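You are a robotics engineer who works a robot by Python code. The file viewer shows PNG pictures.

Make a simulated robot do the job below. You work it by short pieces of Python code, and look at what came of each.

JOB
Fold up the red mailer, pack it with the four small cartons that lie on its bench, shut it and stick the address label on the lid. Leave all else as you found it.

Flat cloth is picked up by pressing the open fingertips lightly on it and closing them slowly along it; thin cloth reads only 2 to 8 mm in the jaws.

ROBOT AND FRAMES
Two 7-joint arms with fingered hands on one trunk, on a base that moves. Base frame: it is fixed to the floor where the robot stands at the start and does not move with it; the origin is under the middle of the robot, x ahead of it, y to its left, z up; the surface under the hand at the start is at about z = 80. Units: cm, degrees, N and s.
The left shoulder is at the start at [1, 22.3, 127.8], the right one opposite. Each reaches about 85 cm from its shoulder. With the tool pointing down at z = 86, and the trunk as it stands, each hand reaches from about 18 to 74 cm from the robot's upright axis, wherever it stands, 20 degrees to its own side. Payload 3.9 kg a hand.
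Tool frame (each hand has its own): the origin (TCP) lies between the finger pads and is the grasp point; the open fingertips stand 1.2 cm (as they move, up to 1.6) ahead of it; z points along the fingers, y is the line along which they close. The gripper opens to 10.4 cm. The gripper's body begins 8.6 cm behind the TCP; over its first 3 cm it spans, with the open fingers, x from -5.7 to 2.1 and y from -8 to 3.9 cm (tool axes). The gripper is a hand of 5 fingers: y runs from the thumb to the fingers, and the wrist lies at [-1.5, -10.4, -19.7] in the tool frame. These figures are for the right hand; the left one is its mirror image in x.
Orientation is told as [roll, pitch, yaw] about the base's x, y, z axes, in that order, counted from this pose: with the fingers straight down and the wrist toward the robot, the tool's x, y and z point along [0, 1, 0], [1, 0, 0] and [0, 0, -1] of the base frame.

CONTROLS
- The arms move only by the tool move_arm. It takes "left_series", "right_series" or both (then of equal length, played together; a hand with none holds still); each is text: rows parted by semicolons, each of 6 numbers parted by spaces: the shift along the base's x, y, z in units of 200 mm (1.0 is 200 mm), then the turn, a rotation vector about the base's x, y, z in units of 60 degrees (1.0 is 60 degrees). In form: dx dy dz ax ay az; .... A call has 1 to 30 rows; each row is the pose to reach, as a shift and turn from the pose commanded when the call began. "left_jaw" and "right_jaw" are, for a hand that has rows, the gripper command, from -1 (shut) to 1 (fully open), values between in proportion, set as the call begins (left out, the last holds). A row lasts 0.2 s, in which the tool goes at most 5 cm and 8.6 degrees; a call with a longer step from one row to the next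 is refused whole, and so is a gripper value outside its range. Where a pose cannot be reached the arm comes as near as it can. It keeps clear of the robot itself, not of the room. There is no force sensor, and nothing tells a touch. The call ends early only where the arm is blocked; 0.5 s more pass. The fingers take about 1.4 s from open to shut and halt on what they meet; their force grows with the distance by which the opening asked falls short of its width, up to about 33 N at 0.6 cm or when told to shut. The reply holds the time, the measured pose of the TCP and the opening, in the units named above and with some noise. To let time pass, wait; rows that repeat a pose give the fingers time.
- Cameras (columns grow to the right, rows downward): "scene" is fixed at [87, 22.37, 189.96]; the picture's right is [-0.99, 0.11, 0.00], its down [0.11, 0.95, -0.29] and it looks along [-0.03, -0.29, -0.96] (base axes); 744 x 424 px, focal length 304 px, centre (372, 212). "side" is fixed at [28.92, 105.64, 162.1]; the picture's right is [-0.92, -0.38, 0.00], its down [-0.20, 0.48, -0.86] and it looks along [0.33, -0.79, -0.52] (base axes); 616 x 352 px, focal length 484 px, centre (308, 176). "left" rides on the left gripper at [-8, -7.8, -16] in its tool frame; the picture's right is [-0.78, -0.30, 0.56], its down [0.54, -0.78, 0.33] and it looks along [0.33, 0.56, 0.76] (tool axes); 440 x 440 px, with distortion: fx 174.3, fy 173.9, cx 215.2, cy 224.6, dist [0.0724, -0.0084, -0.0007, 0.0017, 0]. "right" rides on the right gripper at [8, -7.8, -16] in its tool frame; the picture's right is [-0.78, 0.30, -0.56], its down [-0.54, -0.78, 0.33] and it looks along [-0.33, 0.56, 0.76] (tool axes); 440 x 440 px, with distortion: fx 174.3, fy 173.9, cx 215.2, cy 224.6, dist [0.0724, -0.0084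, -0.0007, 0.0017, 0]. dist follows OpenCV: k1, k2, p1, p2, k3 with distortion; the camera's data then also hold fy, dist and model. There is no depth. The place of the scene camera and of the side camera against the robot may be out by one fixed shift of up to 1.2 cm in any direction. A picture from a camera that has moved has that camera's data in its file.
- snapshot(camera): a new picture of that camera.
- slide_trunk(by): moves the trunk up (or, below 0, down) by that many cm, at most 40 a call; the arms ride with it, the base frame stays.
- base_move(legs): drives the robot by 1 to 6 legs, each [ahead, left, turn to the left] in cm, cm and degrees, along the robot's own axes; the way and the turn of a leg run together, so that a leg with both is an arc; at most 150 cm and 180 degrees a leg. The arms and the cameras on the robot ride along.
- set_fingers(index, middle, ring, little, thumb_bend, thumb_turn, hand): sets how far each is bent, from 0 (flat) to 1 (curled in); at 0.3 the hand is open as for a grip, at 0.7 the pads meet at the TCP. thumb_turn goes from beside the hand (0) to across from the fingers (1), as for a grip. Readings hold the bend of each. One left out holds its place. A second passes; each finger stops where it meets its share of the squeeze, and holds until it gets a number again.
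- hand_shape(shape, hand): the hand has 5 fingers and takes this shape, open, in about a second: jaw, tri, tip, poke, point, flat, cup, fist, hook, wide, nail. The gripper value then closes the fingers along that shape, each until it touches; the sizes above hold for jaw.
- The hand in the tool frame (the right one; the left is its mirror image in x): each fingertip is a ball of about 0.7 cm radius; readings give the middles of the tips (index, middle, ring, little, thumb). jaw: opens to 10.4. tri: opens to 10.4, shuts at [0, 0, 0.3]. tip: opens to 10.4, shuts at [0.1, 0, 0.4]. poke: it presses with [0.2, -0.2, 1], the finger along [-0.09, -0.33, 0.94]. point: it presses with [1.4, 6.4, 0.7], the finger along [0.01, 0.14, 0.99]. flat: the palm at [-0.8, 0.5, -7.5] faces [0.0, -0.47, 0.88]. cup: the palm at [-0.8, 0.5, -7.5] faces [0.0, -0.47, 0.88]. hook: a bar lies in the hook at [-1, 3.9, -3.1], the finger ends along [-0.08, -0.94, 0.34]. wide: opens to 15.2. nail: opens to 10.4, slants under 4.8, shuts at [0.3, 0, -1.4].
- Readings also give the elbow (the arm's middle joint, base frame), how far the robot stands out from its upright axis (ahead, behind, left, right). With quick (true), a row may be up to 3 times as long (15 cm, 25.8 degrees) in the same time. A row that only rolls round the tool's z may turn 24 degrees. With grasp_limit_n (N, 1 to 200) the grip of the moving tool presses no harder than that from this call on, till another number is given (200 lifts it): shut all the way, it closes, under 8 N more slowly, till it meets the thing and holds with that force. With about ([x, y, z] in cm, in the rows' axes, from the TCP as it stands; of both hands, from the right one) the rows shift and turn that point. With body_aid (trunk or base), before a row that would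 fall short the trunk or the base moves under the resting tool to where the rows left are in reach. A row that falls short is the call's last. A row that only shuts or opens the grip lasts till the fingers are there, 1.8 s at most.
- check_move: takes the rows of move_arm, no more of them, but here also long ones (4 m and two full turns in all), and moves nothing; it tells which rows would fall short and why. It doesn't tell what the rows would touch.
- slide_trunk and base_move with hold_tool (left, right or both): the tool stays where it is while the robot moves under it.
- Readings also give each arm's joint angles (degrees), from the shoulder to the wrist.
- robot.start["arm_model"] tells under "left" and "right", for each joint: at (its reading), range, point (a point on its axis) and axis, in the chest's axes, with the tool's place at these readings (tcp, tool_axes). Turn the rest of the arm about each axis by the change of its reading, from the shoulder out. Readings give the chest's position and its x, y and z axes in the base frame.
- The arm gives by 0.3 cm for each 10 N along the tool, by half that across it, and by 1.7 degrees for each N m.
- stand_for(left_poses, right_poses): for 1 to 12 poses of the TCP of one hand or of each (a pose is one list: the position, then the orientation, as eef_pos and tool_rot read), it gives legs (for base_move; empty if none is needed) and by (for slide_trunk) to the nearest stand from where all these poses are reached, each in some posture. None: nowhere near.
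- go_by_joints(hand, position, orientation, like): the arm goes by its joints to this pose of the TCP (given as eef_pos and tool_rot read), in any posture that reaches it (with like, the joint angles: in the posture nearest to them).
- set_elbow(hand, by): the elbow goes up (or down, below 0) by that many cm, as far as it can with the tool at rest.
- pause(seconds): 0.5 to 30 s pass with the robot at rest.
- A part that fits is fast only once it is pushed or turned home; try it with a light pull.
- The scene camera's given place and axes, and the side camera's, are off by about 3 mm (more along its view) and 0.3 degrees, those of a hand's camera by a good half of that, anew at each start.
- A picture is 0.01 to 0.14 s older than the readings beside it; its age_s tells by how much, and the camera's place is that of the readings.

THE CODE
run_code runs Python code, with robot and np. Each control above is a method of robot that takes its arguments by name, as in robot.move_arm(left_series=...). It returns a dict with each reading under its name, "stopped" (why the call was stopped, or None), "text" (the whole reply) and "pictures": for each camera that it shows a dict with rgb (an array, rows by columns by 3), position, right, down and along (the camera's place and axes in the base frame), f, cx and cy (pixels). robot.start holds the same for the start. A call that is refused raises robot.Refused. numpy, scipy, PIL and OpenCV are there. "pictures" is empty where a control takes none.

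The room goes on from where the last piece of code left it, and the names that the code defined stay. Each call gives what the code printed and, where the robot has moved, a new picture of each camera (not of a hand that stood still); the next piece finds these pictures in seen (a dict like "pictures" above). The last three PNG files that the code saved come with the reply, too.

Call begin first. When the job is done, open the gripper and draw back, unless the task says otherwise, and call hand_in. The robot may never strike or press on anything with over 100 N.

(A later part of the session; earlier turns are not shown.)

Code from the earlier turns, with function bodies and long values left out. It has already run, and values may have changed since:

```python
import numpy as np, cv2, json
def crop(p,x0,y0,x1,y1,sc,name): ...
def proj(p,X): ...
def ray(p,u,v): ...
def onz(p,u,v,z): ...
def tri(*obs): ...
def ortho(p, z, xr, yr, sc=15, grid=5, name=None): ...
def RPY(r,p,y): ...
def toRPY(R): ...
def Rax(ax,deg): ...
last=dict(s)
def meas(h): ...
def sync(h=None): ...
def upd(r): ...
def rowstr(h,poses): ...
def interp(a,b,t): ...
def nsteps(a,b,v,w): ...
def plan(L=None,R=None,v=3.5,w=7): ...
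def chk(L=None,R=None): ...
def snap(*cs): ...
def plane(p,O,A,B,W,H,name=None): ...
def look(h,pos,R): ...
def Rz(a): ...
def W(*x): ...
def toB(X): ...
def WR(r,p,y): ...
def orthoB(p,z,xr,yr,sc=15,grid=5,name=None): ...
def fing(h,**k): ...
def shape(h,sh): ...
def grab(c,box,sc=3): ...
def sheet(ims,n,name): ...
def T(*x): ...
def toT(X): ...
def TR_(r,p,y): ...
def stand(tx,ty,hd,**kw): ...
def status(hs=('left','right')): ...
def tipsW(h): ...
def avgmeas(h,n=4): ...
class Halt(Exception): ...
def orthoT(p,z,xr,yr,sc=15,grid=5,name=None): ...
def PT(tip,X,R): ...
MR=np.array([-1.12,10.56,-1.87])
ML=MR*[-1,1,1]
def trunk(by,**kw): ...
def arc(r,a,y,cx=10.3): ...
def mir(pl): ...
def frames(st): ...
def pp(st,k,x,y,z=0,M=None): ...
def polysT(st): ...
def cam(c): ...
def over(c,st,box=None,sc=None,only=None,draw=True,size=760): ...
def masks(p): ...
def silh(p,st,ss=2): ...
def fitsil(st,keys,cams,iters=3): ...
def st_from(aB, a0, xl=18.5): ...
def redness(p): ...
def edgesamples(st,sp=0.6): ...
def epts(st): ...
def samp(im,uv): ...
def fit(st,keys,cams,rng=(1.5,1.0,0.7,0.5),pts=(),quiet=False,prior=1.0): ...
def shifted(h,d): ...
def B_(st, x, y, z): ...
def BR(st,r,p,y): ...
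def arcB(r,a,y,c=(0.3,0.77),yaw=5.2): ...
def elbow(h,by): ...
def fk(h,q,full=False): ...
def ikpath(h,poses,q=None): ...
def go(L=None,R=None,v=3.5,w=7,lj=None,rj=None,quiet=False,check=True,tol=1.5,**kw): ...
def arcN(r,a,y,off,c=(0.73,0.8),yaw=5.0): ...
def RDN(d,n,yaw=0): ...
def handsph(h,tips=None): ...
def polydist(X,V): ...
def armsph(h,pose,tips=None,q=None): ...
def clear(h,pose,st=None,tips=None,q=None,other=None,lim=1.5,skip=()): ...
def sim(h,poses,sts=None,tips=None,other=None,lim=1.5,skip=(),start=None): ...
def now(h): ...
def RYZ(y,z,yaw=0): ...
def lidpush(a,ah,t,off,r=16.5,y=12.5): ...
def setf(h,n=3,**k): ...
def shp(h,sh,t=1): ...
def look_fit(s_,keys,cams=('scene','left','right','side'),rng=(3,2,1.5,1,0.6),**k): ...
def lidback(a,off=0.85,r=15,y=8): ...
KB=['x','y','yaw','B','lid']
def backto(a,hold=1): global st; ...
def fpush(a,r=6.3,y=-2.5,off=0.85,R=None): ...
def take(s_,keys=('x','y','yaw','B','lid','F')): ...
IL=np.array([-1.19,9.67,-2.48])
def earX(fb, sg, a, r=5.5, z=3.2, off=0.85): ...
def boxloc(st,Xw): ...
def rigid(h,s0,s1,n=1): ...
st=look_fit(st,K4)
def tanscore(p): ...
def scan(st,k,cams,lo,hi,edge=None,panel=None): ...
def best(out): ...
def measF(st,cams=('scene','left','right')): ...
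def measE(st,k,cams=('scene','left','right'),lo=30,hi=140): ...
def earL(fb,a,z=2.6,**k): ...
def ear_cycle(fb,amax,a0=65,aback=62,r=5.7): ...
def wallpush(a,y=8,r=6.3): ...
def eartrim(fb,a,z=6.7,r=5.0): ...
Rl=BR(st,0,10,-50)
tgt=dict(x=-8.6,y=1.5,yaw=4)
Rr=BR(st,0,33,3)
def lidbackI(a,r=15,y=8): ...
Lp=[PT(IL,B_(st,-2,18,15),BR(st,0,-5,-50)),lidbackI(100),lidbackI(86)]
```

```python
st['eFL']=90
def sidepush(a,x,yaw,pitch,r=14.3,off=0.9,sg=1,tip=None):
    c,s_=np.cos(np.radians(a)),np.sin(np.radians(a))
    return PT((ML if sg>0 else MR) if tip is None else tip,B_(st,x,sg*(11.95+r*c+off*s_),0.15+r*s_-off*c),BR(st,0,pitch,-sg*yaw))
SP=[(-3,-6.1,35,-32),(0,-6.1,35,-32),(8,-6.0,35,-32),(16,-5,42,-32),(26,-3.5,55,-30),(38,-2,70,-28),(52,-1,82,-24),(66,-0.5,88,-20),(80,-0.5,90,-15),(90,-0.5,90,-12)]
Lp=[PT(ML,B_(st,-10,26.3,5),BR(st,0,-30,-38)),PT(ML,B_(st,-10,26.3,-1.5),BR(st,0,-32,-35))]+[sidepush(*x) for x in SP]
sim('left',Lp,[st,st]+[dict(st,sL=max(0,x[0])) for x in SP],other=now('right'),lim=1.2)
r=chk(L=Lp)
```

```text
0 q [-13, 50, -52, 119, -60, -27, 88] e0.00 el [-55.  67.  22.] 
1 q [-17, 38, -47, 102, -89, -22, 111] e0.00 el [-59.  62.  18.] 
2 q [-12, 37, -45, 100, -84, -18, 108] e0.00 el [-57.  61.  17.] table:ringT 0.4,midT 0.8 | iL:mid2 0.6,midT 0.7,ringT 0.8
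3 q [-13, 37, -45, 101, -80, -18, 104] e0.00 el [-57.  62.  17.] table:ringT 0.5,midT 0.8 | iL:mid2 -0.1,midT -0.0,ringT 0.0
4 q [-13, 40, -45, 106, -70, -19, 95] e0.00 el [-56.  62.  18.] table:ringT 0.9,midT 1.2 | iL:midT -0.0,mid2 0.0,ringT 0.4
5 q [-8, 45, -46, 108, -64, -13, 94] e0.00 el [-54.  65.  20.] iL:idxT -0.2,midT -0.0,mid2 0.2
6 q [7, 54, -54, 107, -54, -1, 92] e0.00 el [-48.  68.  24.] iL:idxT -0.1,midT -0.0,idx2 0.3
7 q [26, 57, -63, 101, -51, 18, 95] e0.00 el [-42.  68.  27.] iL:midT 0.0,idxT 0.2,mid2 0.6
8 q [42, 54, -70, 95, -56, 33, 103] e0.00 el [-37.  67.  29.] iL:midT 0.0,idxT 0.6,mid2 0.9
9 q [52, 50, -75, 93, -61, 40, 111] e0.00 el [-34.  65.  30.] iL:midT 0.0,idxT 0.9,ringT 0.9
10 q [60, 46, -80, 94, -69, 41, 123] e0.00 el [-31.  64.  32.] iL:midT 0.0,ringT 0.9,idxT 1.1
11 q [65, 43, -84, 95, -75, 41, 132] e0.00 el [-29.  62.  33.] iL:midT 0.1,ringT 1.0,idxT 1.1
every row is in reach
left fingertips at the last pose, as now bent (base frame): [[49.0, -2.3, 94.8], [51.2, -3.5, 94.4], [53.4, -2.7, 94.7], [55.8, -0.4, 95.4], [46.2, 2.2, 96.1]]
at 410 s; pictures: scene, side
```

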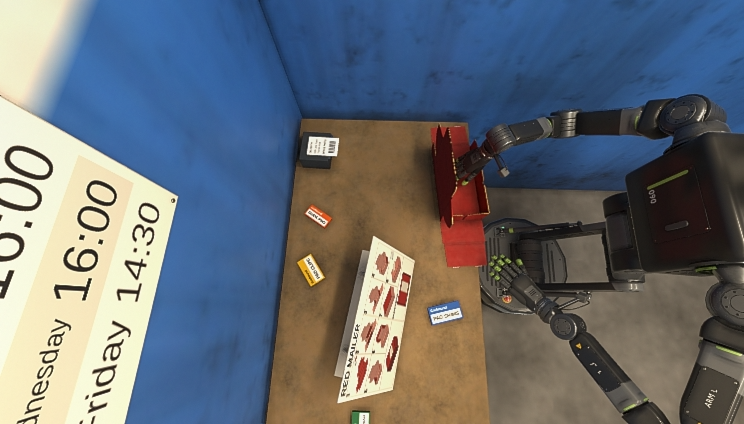

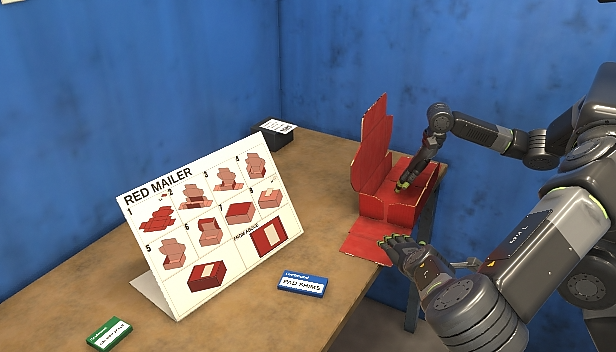

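```python
go(L=Lp[:3],v=2,quiet=True)
go(L=Lp[3:9],v=1,w=5)
KS=['x','y','yaw','B','lid','sL','pL']
s1=look_fit(dict(st,sL=48,pL=6),KS); status(['right'])
sheet([over('scene',s1,size=700),over('left',s1,size=700)],2,'a.png')
```

```text
left T [-13.18  31.26   4.77] rot [ -0.1 -23.9 -77.7] err [ 0.13  0.15 -0.09] 0.1 gap 0.0 elbowT [-40.  66.  25.] q [30, 50, -53, 95, -69, 41, 109]
fit n [125, 84, 213, 162] rms 0.70 x=-7.8(0.0) y=1.2(0.1) yaw=4.2(0.1) B=85.7(0.6) lid=1.6(0.8) sL=46.1(1.0) pL=15.6(1.8)
right T [-15.91  -4.98   4.24] rot [-0.5 29.3  8.4] err [0.51 0.08 0.86] 3.7 gap 9.62 elbowT [-42. -18.  18.] q [25, 28, -25, 100, 34, -102, 16]
at 418 s; pictures: scene, left, side, a.png
```

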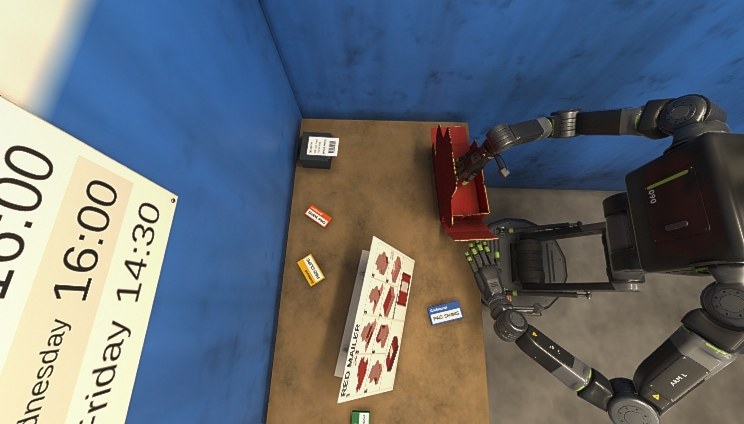

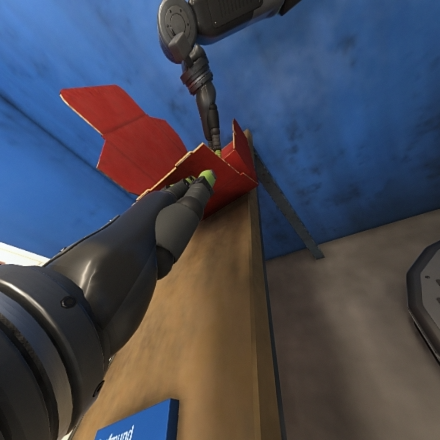

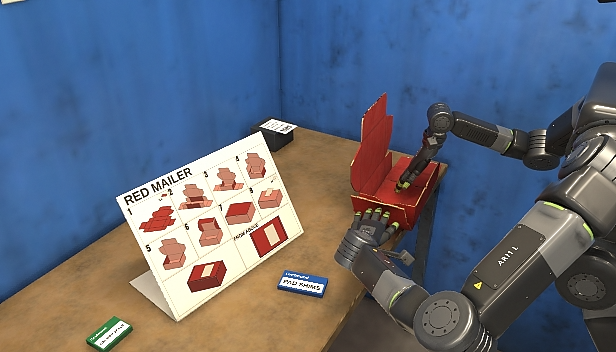

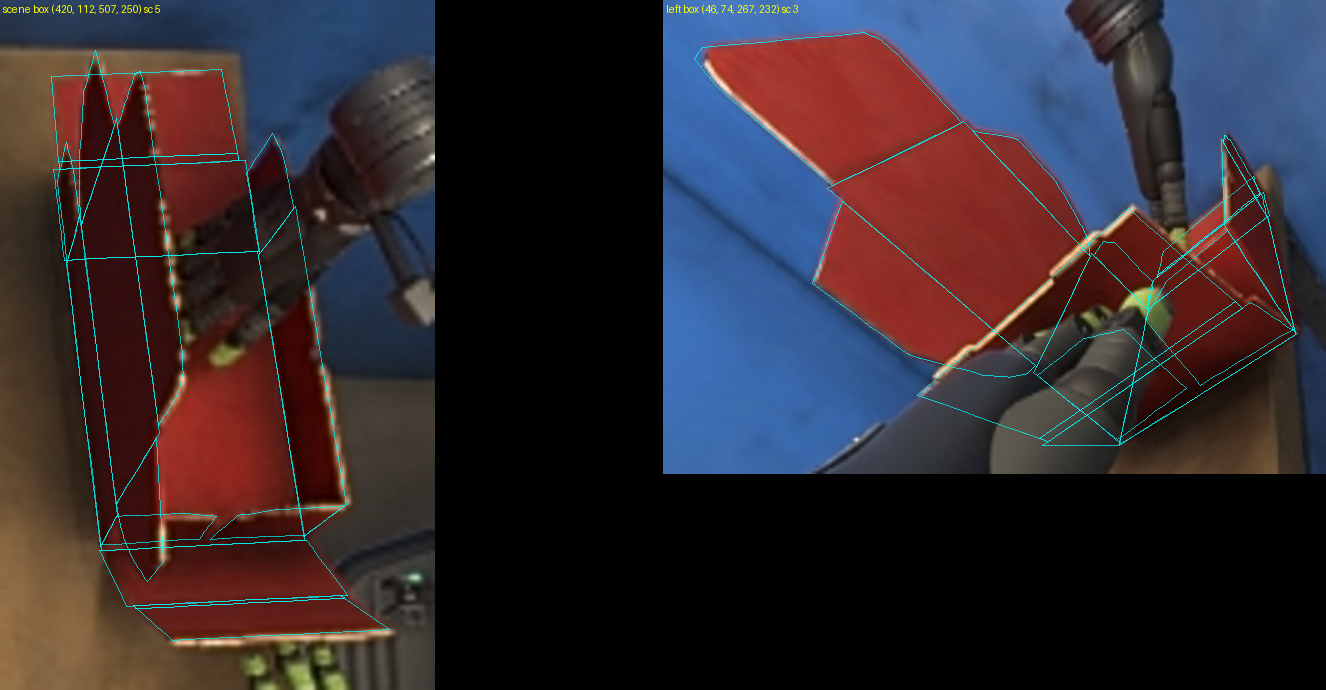

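```python
go(L=Lp[9:]+[sidepush(98,-0.5,90,-12)],v=1,w=5)
s1=look_fit(dict(st,sL=89,pL=10,iL=10),KS)
sheet([over('scene',s1,size=700),over('left',s1,size=700),over('right',s1,size=700),over('side',s1,size=700)],2,'a.png')
```

```text
left T [-10.84  21.92  10.35] rot [ -0.1 -12.  -85.8] err [ 0.07 -0.03 -0.06] 0.1 gap 0.0 elbowT [-30.  59.  28.] q [52, 37, -65, 94, -88, 52, 136]
fit n [100, 206, 219, 115] rms 0.87 x=-7.8(0.0) y=1.4(0.0) yaw=4.4(0.1) B=87.2(0.5) lid=-0.3(0.7) sL=93.1(2.0) pL=2.1(4.4)
at 421 s; pictures: scene, left, side, a.png
```

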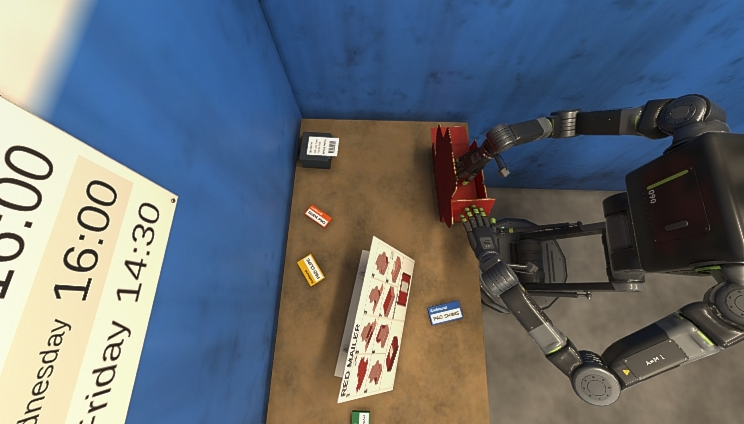

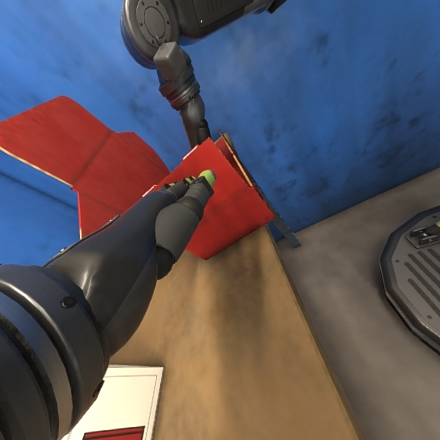

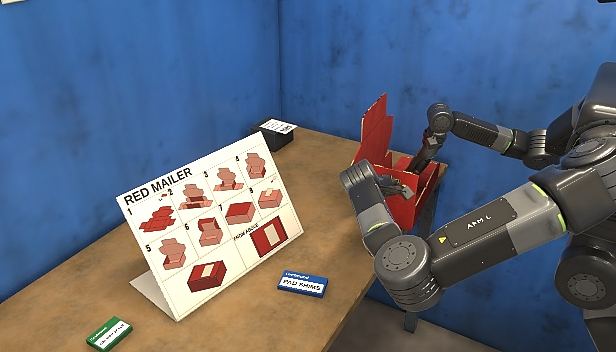

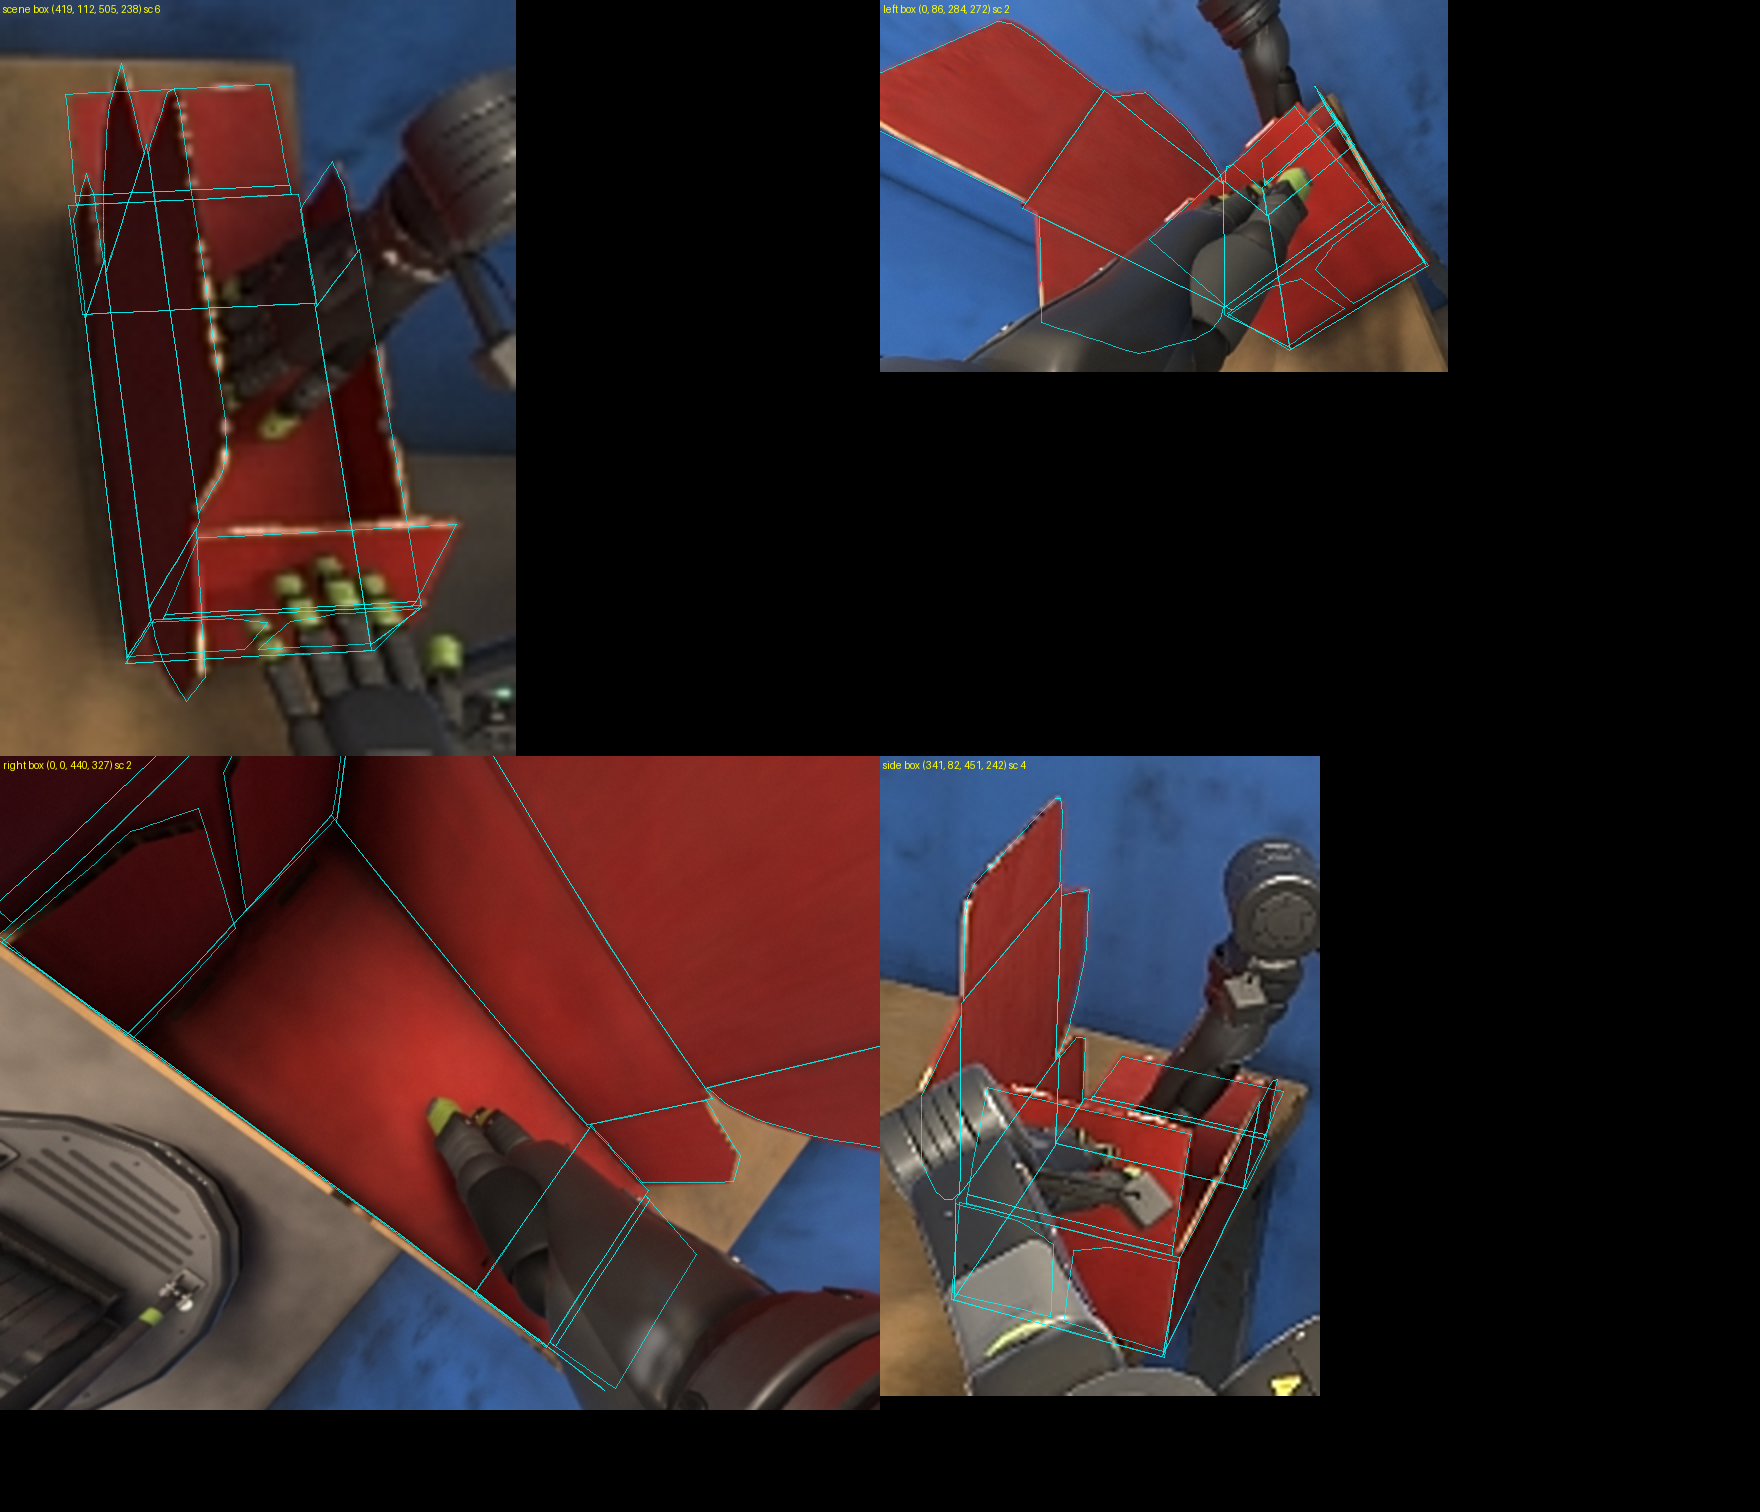

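```python
st.update(x=-7.8,y=1.35,yaw=4.3,B=86.5,lid=1)
setf('left',n=2,thumb_turn=0.97,thumb_bend=0.3)
setf('left',n=3,index=0.3,middle=0.3,ring=0.3,little=0.3)
setf('left',n=2,thumb_bend=0.6)
JL=np.array(last['left_fingertips'][1])
def roll(phi,pitch,r=6.0,off=0.85,sg=1,x=-0.5,tip=None):
    f=np.radians(phi); y=11.95-0.7*np.sin(f/2)-r*np.sin(f)+off*np.cos(f); z=8.25+0.7*np.cos(f/2)+r*np.cos(f)+off*np.sin(f)
    return PT(JL if tip is None else tip,B_(st,x,sg*y,z),BR(st,0,pitch,-sg*90))
RP=[(-10,-25),(15,-32),(35,-28),(55,-20),(75,-10),(90,-3),(100,0)]
Lp=[roll(*x) for x in RP]+[PT(JL,B_(st,-0.5,5.2,z),BR(st,0,0,-90)) for z in(7,5)]
sim('left',Lp,[dict(st,sL=90,pL=p/2,iL=p/2) for p in [x[0] for x in RP]+[113,127]],other=now('right'),lim=1.2)
r=chk(L=Lp)
```

```text
left [0.0, 0.0, 0.0, 0.01, 0.31, 0.87] [[-1.14, 9.68, -2.64], [1.16, 10.75, -2.12], [3.3, 9.73, -2.39], [5.49, 7.53, -3.6], [-1.61, -6.11, 0.14]]
left [0.31, 0.29, 0.3, 0.31, 0.33, 0.96] [[-0.5, 5.73, 0.29], [1.07, 6.03, 0.35], [2.69, 5.99, -0.08], [4.66, 5.65, -1.85], [-0.53, -5.97, 0.24]]
left [0.31, 0.3, 0.3, 0.34, 0.6, 0.98] [[-0.5, 5.73, 0.29], [1.03, 5.96, 0.48], [2.69, 5.99, -0.08], [4.55, 5.34, -1.77], [-0.39, -2.25, 0.3]]
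0 q [46, 38, -58, 94, -77, 47, 125] e0.00 el [-32.  60.  26.] iL:midT -0.0,ringT 0.1,mid2 0.1
1 q [42, 33, -55, 90, -72, 45, 117] e0.00 el [-32.  58.  23.] iL:midT -0.0,idxT 0.3,ringT 0.4
2 q [46, 31, -60, 90, -78, 44, 124] e0.00 el [-31.  57.  24.] iL:midT -0.0,idxT 0.3,ringT 0.5
3 q [53, 28, -67, 89, -87, 45, 136] e0.00 el [-28.  55.  26.] iL:midT -0.0,idxT 0.2,ringT 0.5
4 q [59, 24, -73, 87, -95, 50, 147] e0.00 el [-26.  53.  28.] iL:midT -0.0,idxT 0.2,ringT 0.6
5 q [62, 21, -76, 85, -99, 54, 153] e0.00 el [-24.  51.  29.] sL:thT 1.1 | pL:thT 1.1 | iL:midT 0.0,idxT 0.2,ringT 0.6
6 q [63, 19, -78, 83, -101, 56, 154] e0.00 el [-24.  50.  30.] sL:thT 0.8 | pL:thT 0.8 | iL:midT -0.0,idxT 0.1,ringT 0.6
7 q [62, 18, -78, 82, -101, 54, 153] e0.00 el [-24.  49.  29.] eFL:thT 0.9,th2 1.2 | sL:thT 0.6,th2 0.6 | pL:th2 0.6,thT 0.9 | iL:midT 0.1,idxT 0.1,ringT 0.6
8 q [60, 18, -79, 79, -101, 53, 151] e0.00 el [-25.  49.  28.] eFL:thT 0.9,th2 1.0 | sL:thT 0.6,th2 0.6 | pL:th2 0.7 | iL:midT -0.0,idxT 0.0,ringT 0.5
every row is in reach
left fingertips at the last pose, as now bent (base frame): [[49.0, -10.9, 85.1], [50.7, -11.1, 85.0], [52.3, -11.3, 85.4], [54.3, -10.7, 87.1], [49.7, -2.9, 85.1]]
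at 427 s; pictures: scene, left, side
```

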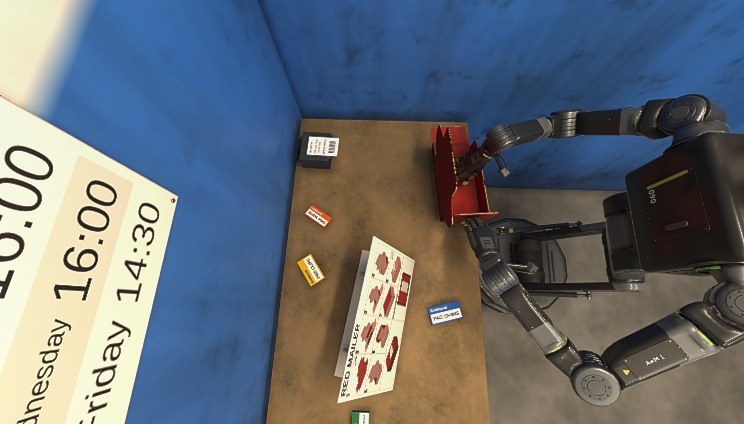

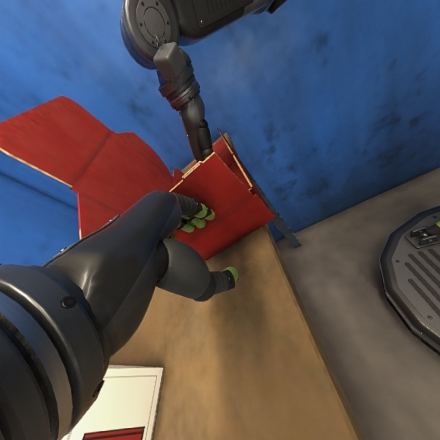

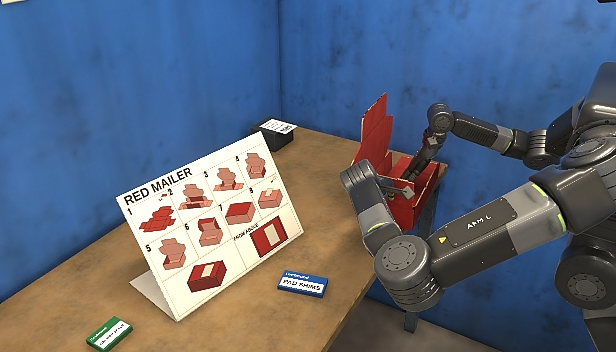

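```python
go(L=Lp[:4],v=0.9,w=4,quiet=True)
snap('left','right','side','scene'); ims=[over('left',dict(st,sL=90,pL=27,iL=27),box=(120,90,320,290),sc=3.5,only=['sL','pL','iL']),over('right',dict(st,sL=90,pL=27,iL=27),box=(0,0,220,200),sc=3.2,only=['sL','pL','iL'])]
go(L=Lp[4:6],v=0.8,w=4)
snap('left','right','side','scene'); ims+=[over('left',dict(st,sL=90,pL=45,iL=45),box=(150,120,350,320),sc=3.5,only=['sL','pL','iL']),over('right',dict(st,sL=90,pL=45,iL=45),box=(0,0,220,200),sc=3.2,only=['sL','pL','iL'])]
sheet(ims,2,'a.png')
```

```text
left T [-10.2   12.46   9.73] rot [ -0.2  -3.  -85.6] err [-0.01 -0.17 -0.03] 0.2 gap 6.48 elbowT [-25.  50.  29.] q [61, 20, -75, 84, -100, 55, 152]
at 432 s; pictures: scene, left, side, a.png
```

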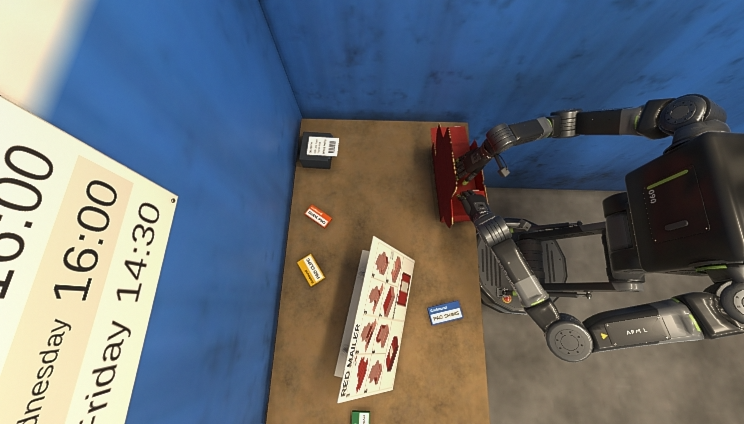

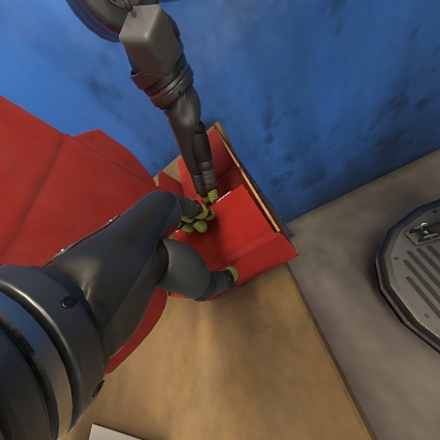

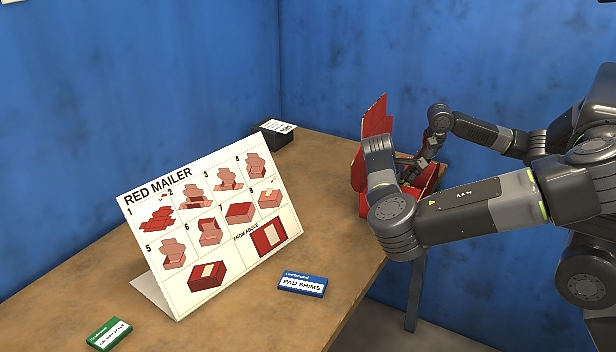

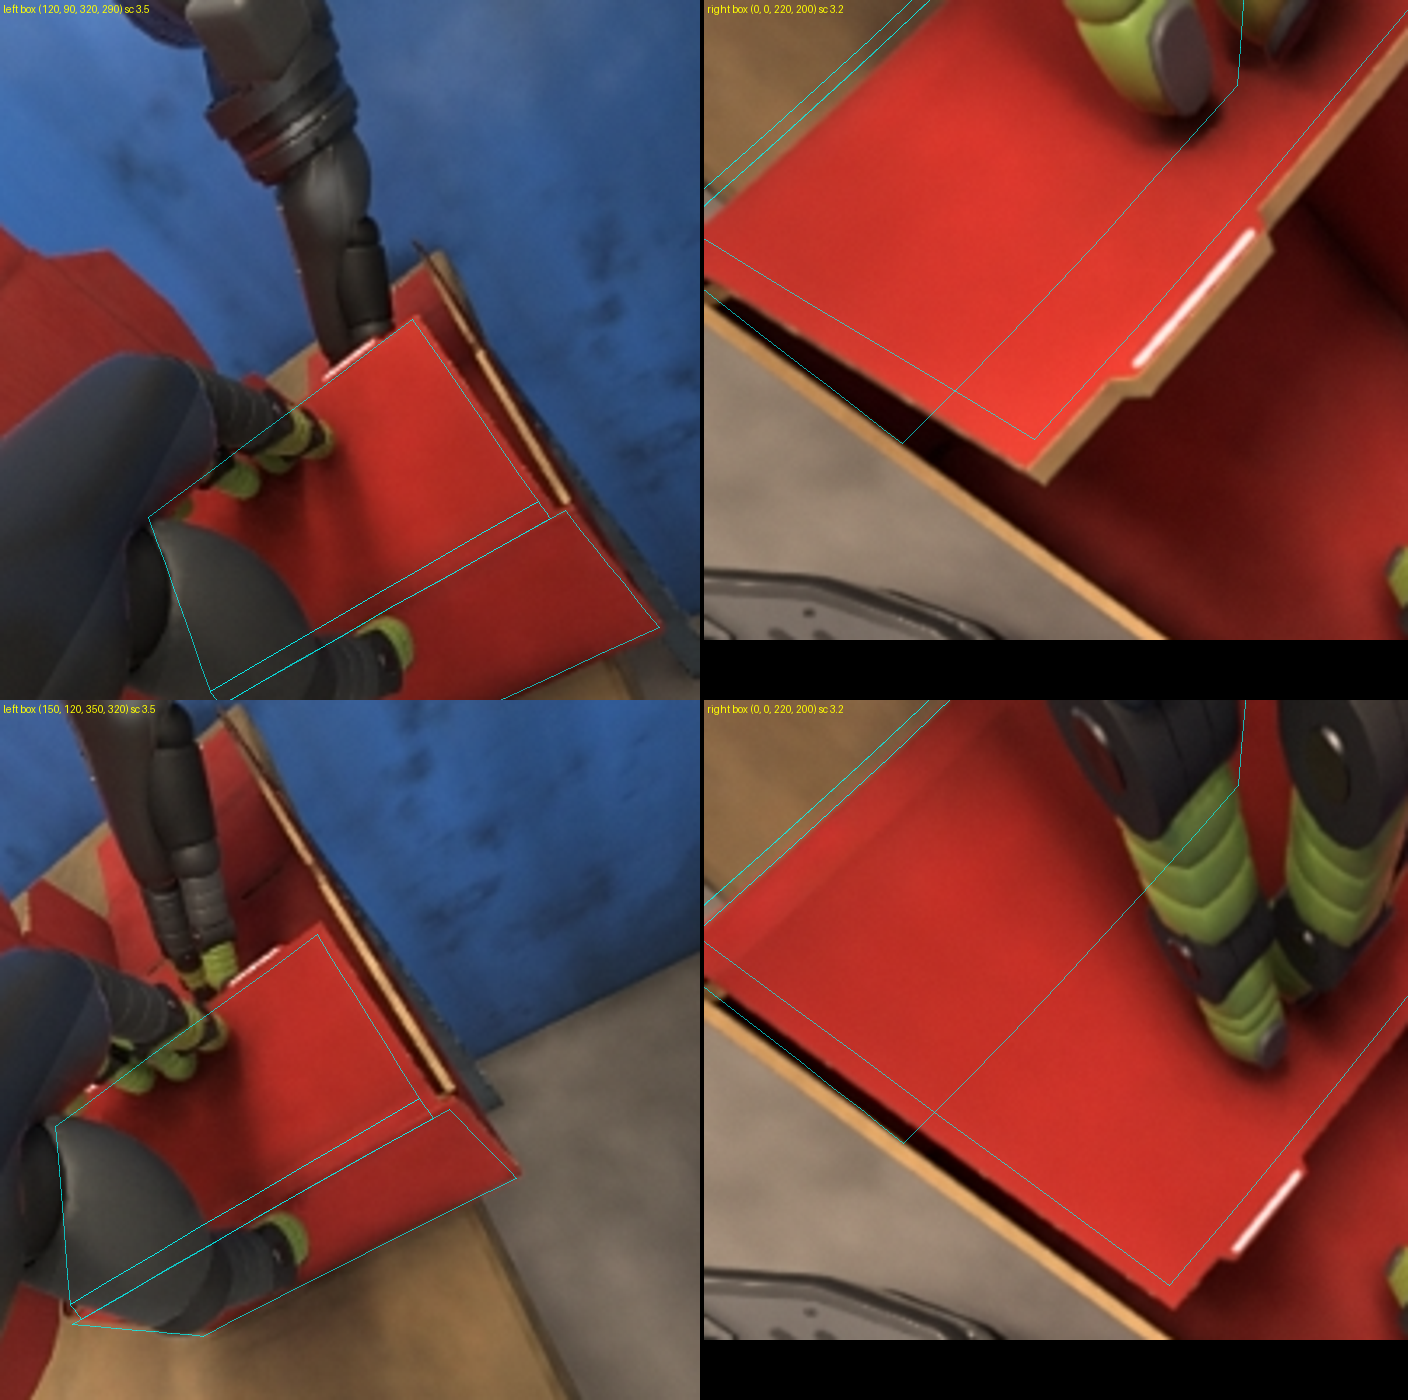

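```python
Lp2=[PT(JL,B_(st,-0.5,5.0,z),BR(st,0,0,-90)) for z in(8.6,7,5)]
go(L=Lp2,v=0.7,w=4); print(last['left_bend'],[boxloc(st,t).round(1) for t in tipsW('left')])
snap('left','right','side','scene'); s_=dict(st,sL=90,pL=63,iL=63)
ims=[over('left',s_,box=(150,120,350,320),sc=3.5,only=['sL','pL','iL']),over('right',s_,box=(0,0,220,200),sc=3.2,only=['sL','pL','iL'])]
sheet(ims,2,'a.png')
```

```text
left T [-10.19  11.95   5.52] rot [ -0.   -0.4 -85.7] err [-0.04 -0.22  0.04] 0.4 gap 6.51 elbowT [-25.  48.  28.] q [59, 17, -77, 79, -102, 53, 150]
[0.3, 0.24, 0.3, 0.32, 0.6, 0.98] [array([-2.2,  4.8,  5.2]), array([-0.7,  3.8,  5.5]), array([1.1, 4.8, 5.6]), array([3.1, 5.2, 7.4]), array([-2. , 12.9,  5.3])]
at 434 s; pictures: scene, left, side, a.png
```

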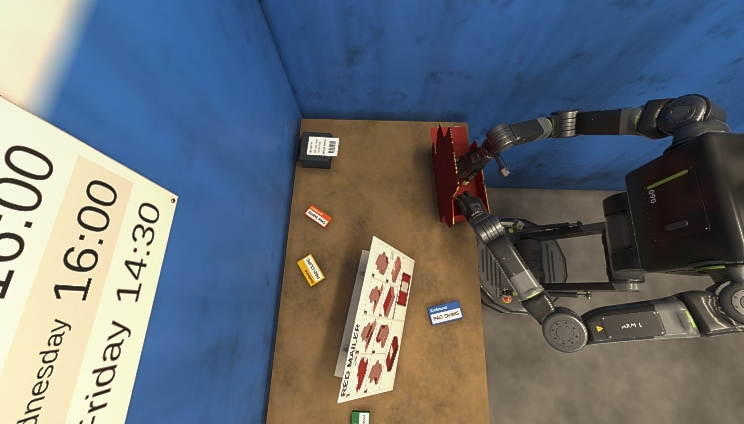

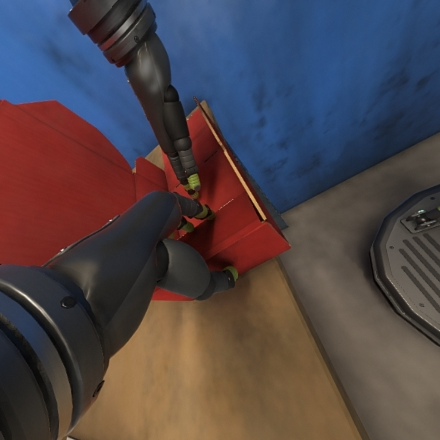

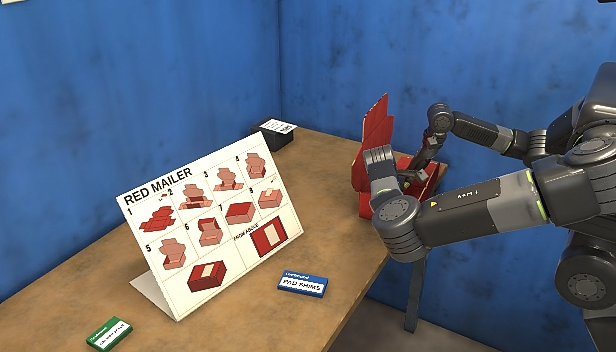

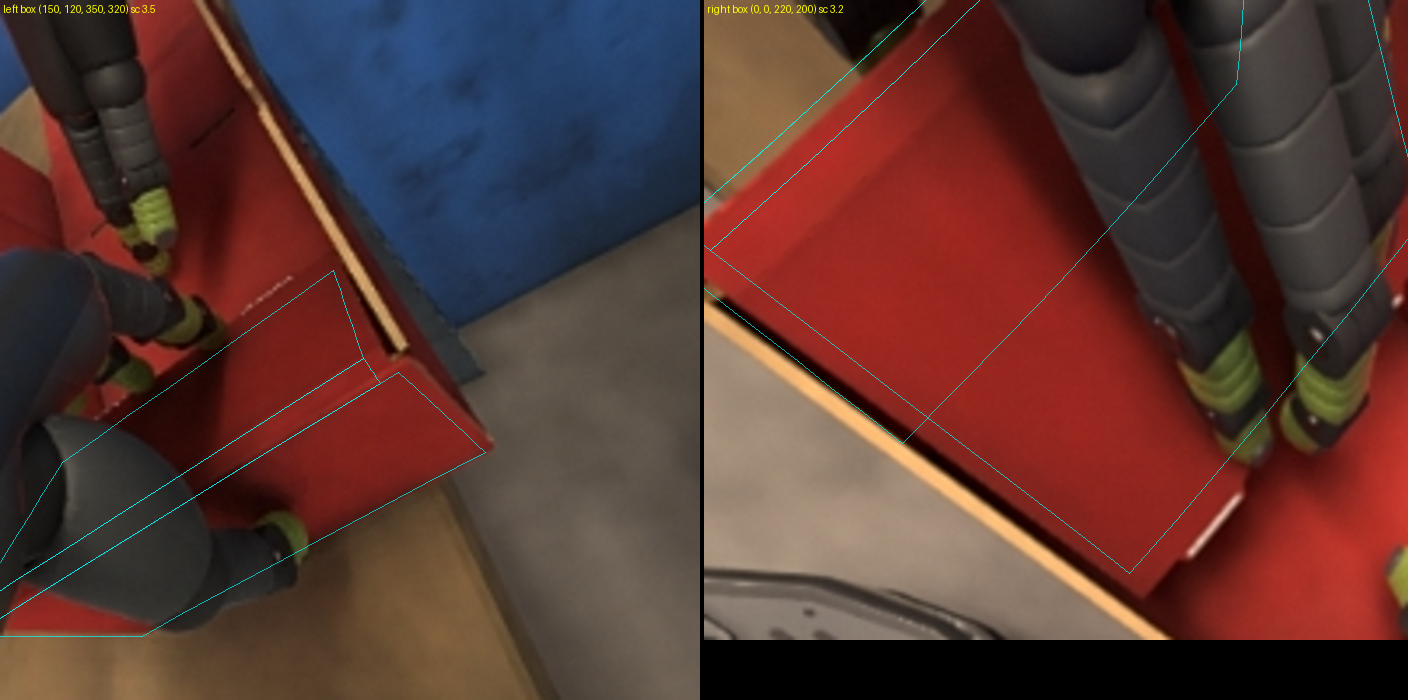

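```python
ims=[]
for b in (0.4,0.5,0.6):
    fing('left',index=b,middle=b,ring=b,little=b-0.1); print(b,last['left_bend'],[boxloc(st,t).round(1) for t in tipsW('left')])
    snap('right'); ims.append(over('right',dict(st,sL=90,pL=90,iL=90),box=(0,0,220,200),sc=3.2,only=['sL','pL','iL'],draw=b>0.55))
snap('left'); ims.append(over('left',dict(st,sL=90,pL=90,iL=90),box=(150,120,350,320),sc=3.5,only=['sL','pL','iL'])); status()
sheet(ims,2,'a.png')
```

```text
0.4 [0.4, 0.37, 0.4, 0.32, 0.48, 0.99] [array([-2. ,  6.4,  5.1]), array([-0.3,  5.8,  5.2]), array([1.3, 6.2, 5.5]), array([3.2, 5.3, 7.4]), array([-1.8, 13. ,  5.2])]
0.5 [0.52, 0.52, 0.5, 0.4, 0.54, 0.99] [array([-2. ,  7.6,  5. ]), array([-0.2,  7.6,  5.1]), array([1.3, 7.3, 5.3]), array([3.4, 6. , 6.9]), array([-1.8, 12.8,  5.1])]
0.6 [0.6, 0.58, 0.6, 0.5, 0.6, 0.99] [array([-2. ,  8.8,  5. ]), array([-0.2,  8.6,  4.8]), array([1.3, 8.6, 5.4]), array([3.4, 7.3, 6.7]), array([-1.8, 12.8,  5.1])]
left T [-10.01  11.88   5.39] rot [  0.   -0.4 -85.8] err [ 0.14 -0.28 -0.09] 0.4 gap 2.55 elbowT [-25.  49.  28.] q [59, 17, -77, 79, -102, 53, 150]
right T [-15.97  -5.1    4.14] rot [-0.3 29.1  8.8] err [ 0.46 -0.05  0.76] 3.9 gap 9.62 elbowT [-42. -18.  18.] q [25, 28, -25, 100, 34, -102, 16]
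at 438 s; pictures: scene, left, side, a.png
```

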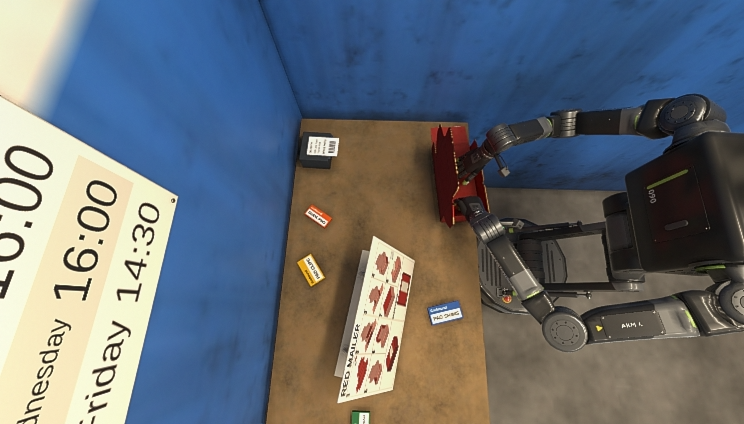

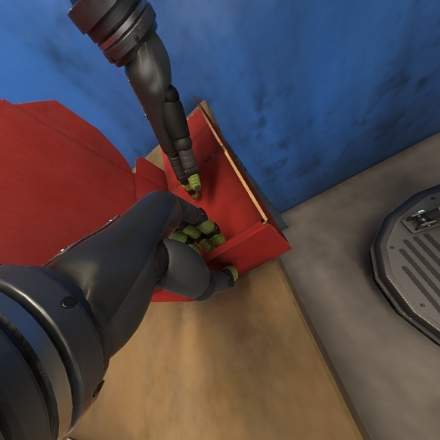

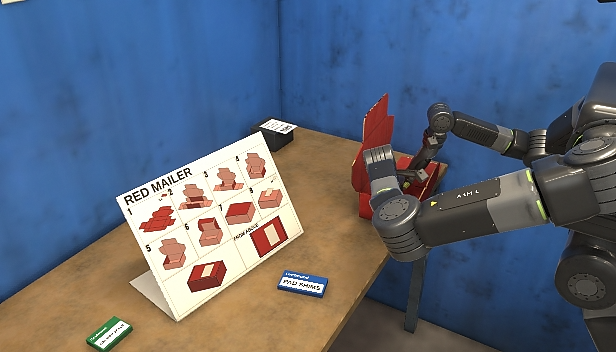

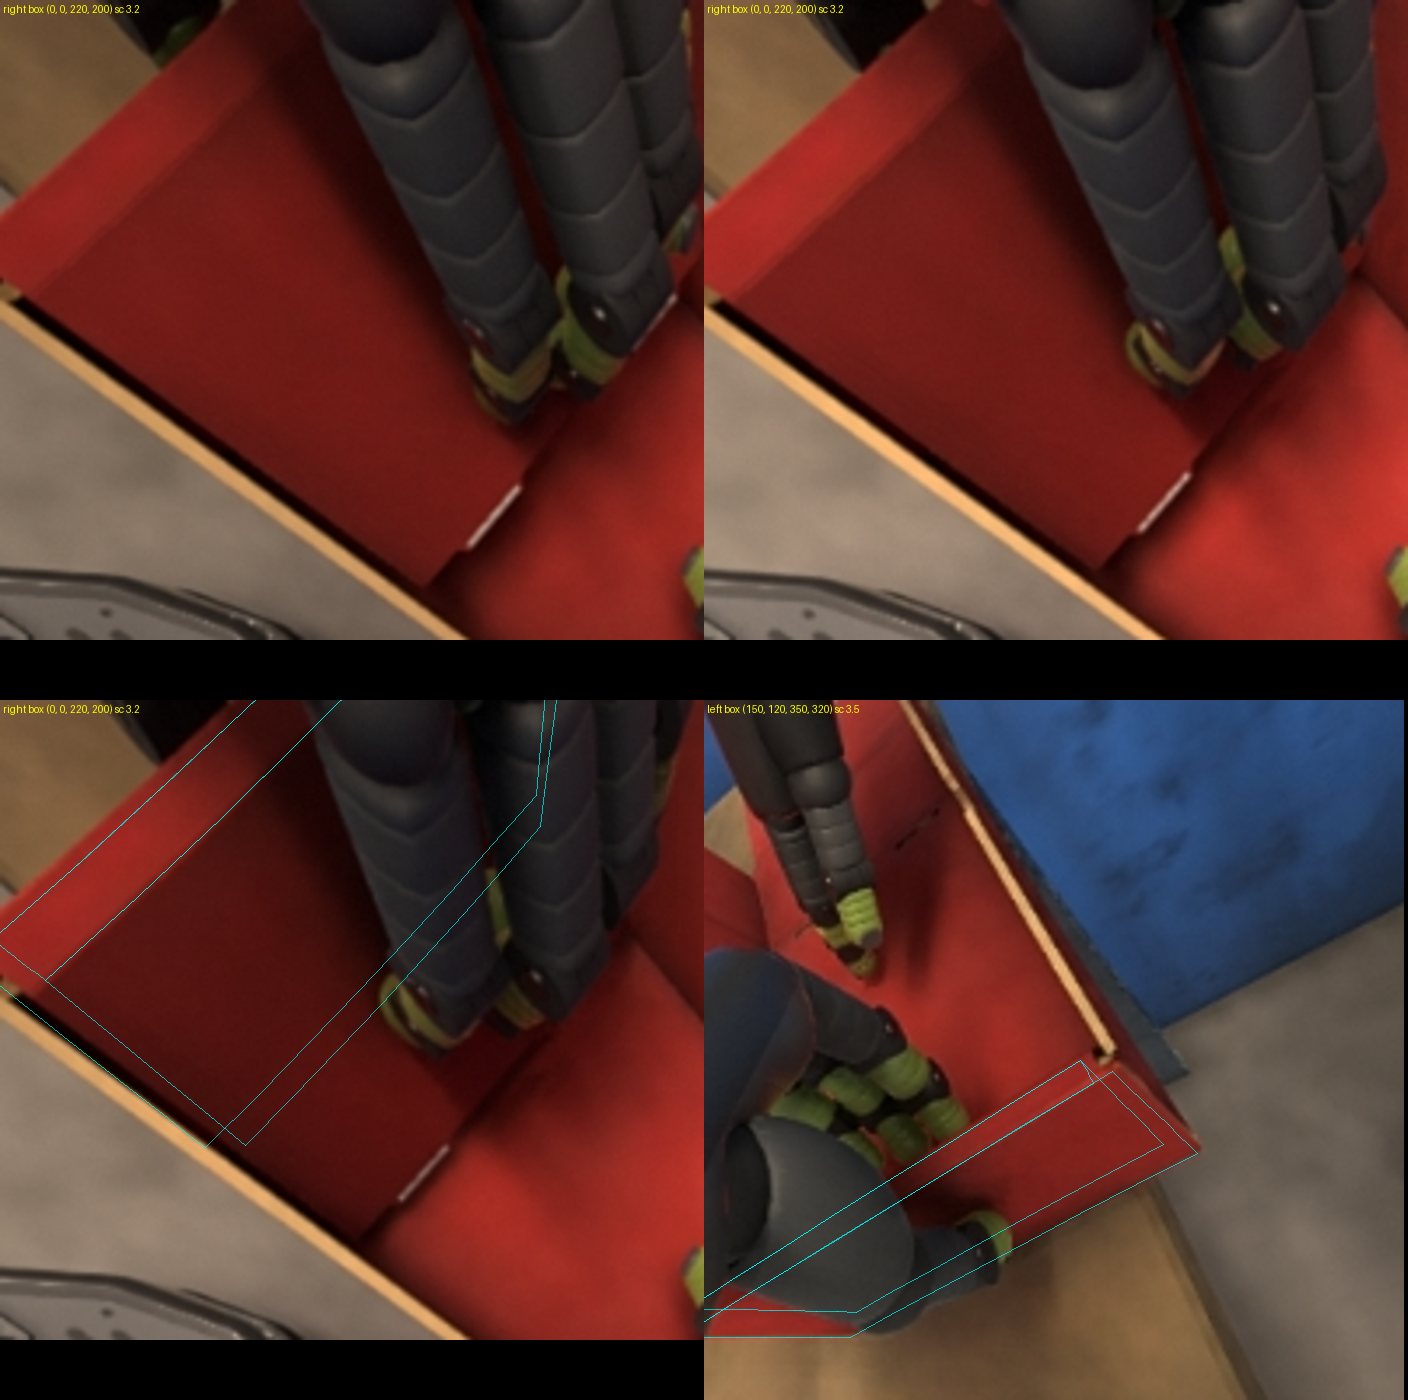

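```python
go(L=shifted('left',[0,0,-1.1]),v=0.5,quiet=True)
ims=[]
for b in (0.66,0.72,0.77):
    fing('left',index=b,middle=b,ring=b); print(b,last['left_bend'],[boxloc(st,t).round(1) for t in tipsW('left')])
    snap('right'); ims.append(over('right',dict(st,sL=90,pL=90,iL=90),box=(0,0,220,200),sc=3.2,only=['sL','pL','iL'],draw=b>0.75))
snap('left'); ims.append(over('left',dict(st,sL=90,pL=90,iL=90),box=(150,120,350,320),sc=3.5,only=['sL','pL','iL'])); status()
sheet(ims,2,'a.png')
```

```text
0.66 [0.6, 0.65, 0.66, 0.5, 0.59, 0.99] [array([-2.1,  9. ,  4.2]), array([-0.3,  9.4,  4.3]), array([1.2, 9.5, 4.8]), array([3.3, 7.3, 6. ]), array([-1.9, 12.9,  4.6])]
0.72 [0.71, 0.72, 0.72, 0.49, 0.56, 0.99] [array([-2. , 10.2,  4.2]), array([-0.5, 10.3,  4.4]), array([ 1.4, 10.3,  4.8]), array([2.8, 6.9, 5.7]), array([-1.8, 13.5,  4. ])]
0.77 [0.74, 0.73, 0.74, 0.5, 0.59, 0.98] [array([-2.2, 10.4,  4.8]), array([-0.5, 10.3,  4.7]), array([ 1.2, 10.5,  5.2]), array([2.9, 6.8, 5.9]), array([-1.8, 13.4,  3.9])]
left T [-9.95 11.65  4.51] rot [ -0.1  -0.2 -86.2] err [ 0.19 -0.52  0.13] 0.5 gap 1.54 elbowT [-25.  48.  27.] q [58, 16, -77, 77, -102, 53, 148]
right T [-15.87  -4.8    4.26] rot [ 0.4 29.1 10.3] err [0.56 0.26 0.88] 4.1 gap 9.62 elbowT [-42. -18.  18.] q [25, 28, -26, 100, 35, -101, 15]
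at 443 s; pictures: scene, right, left, side, a.png
```

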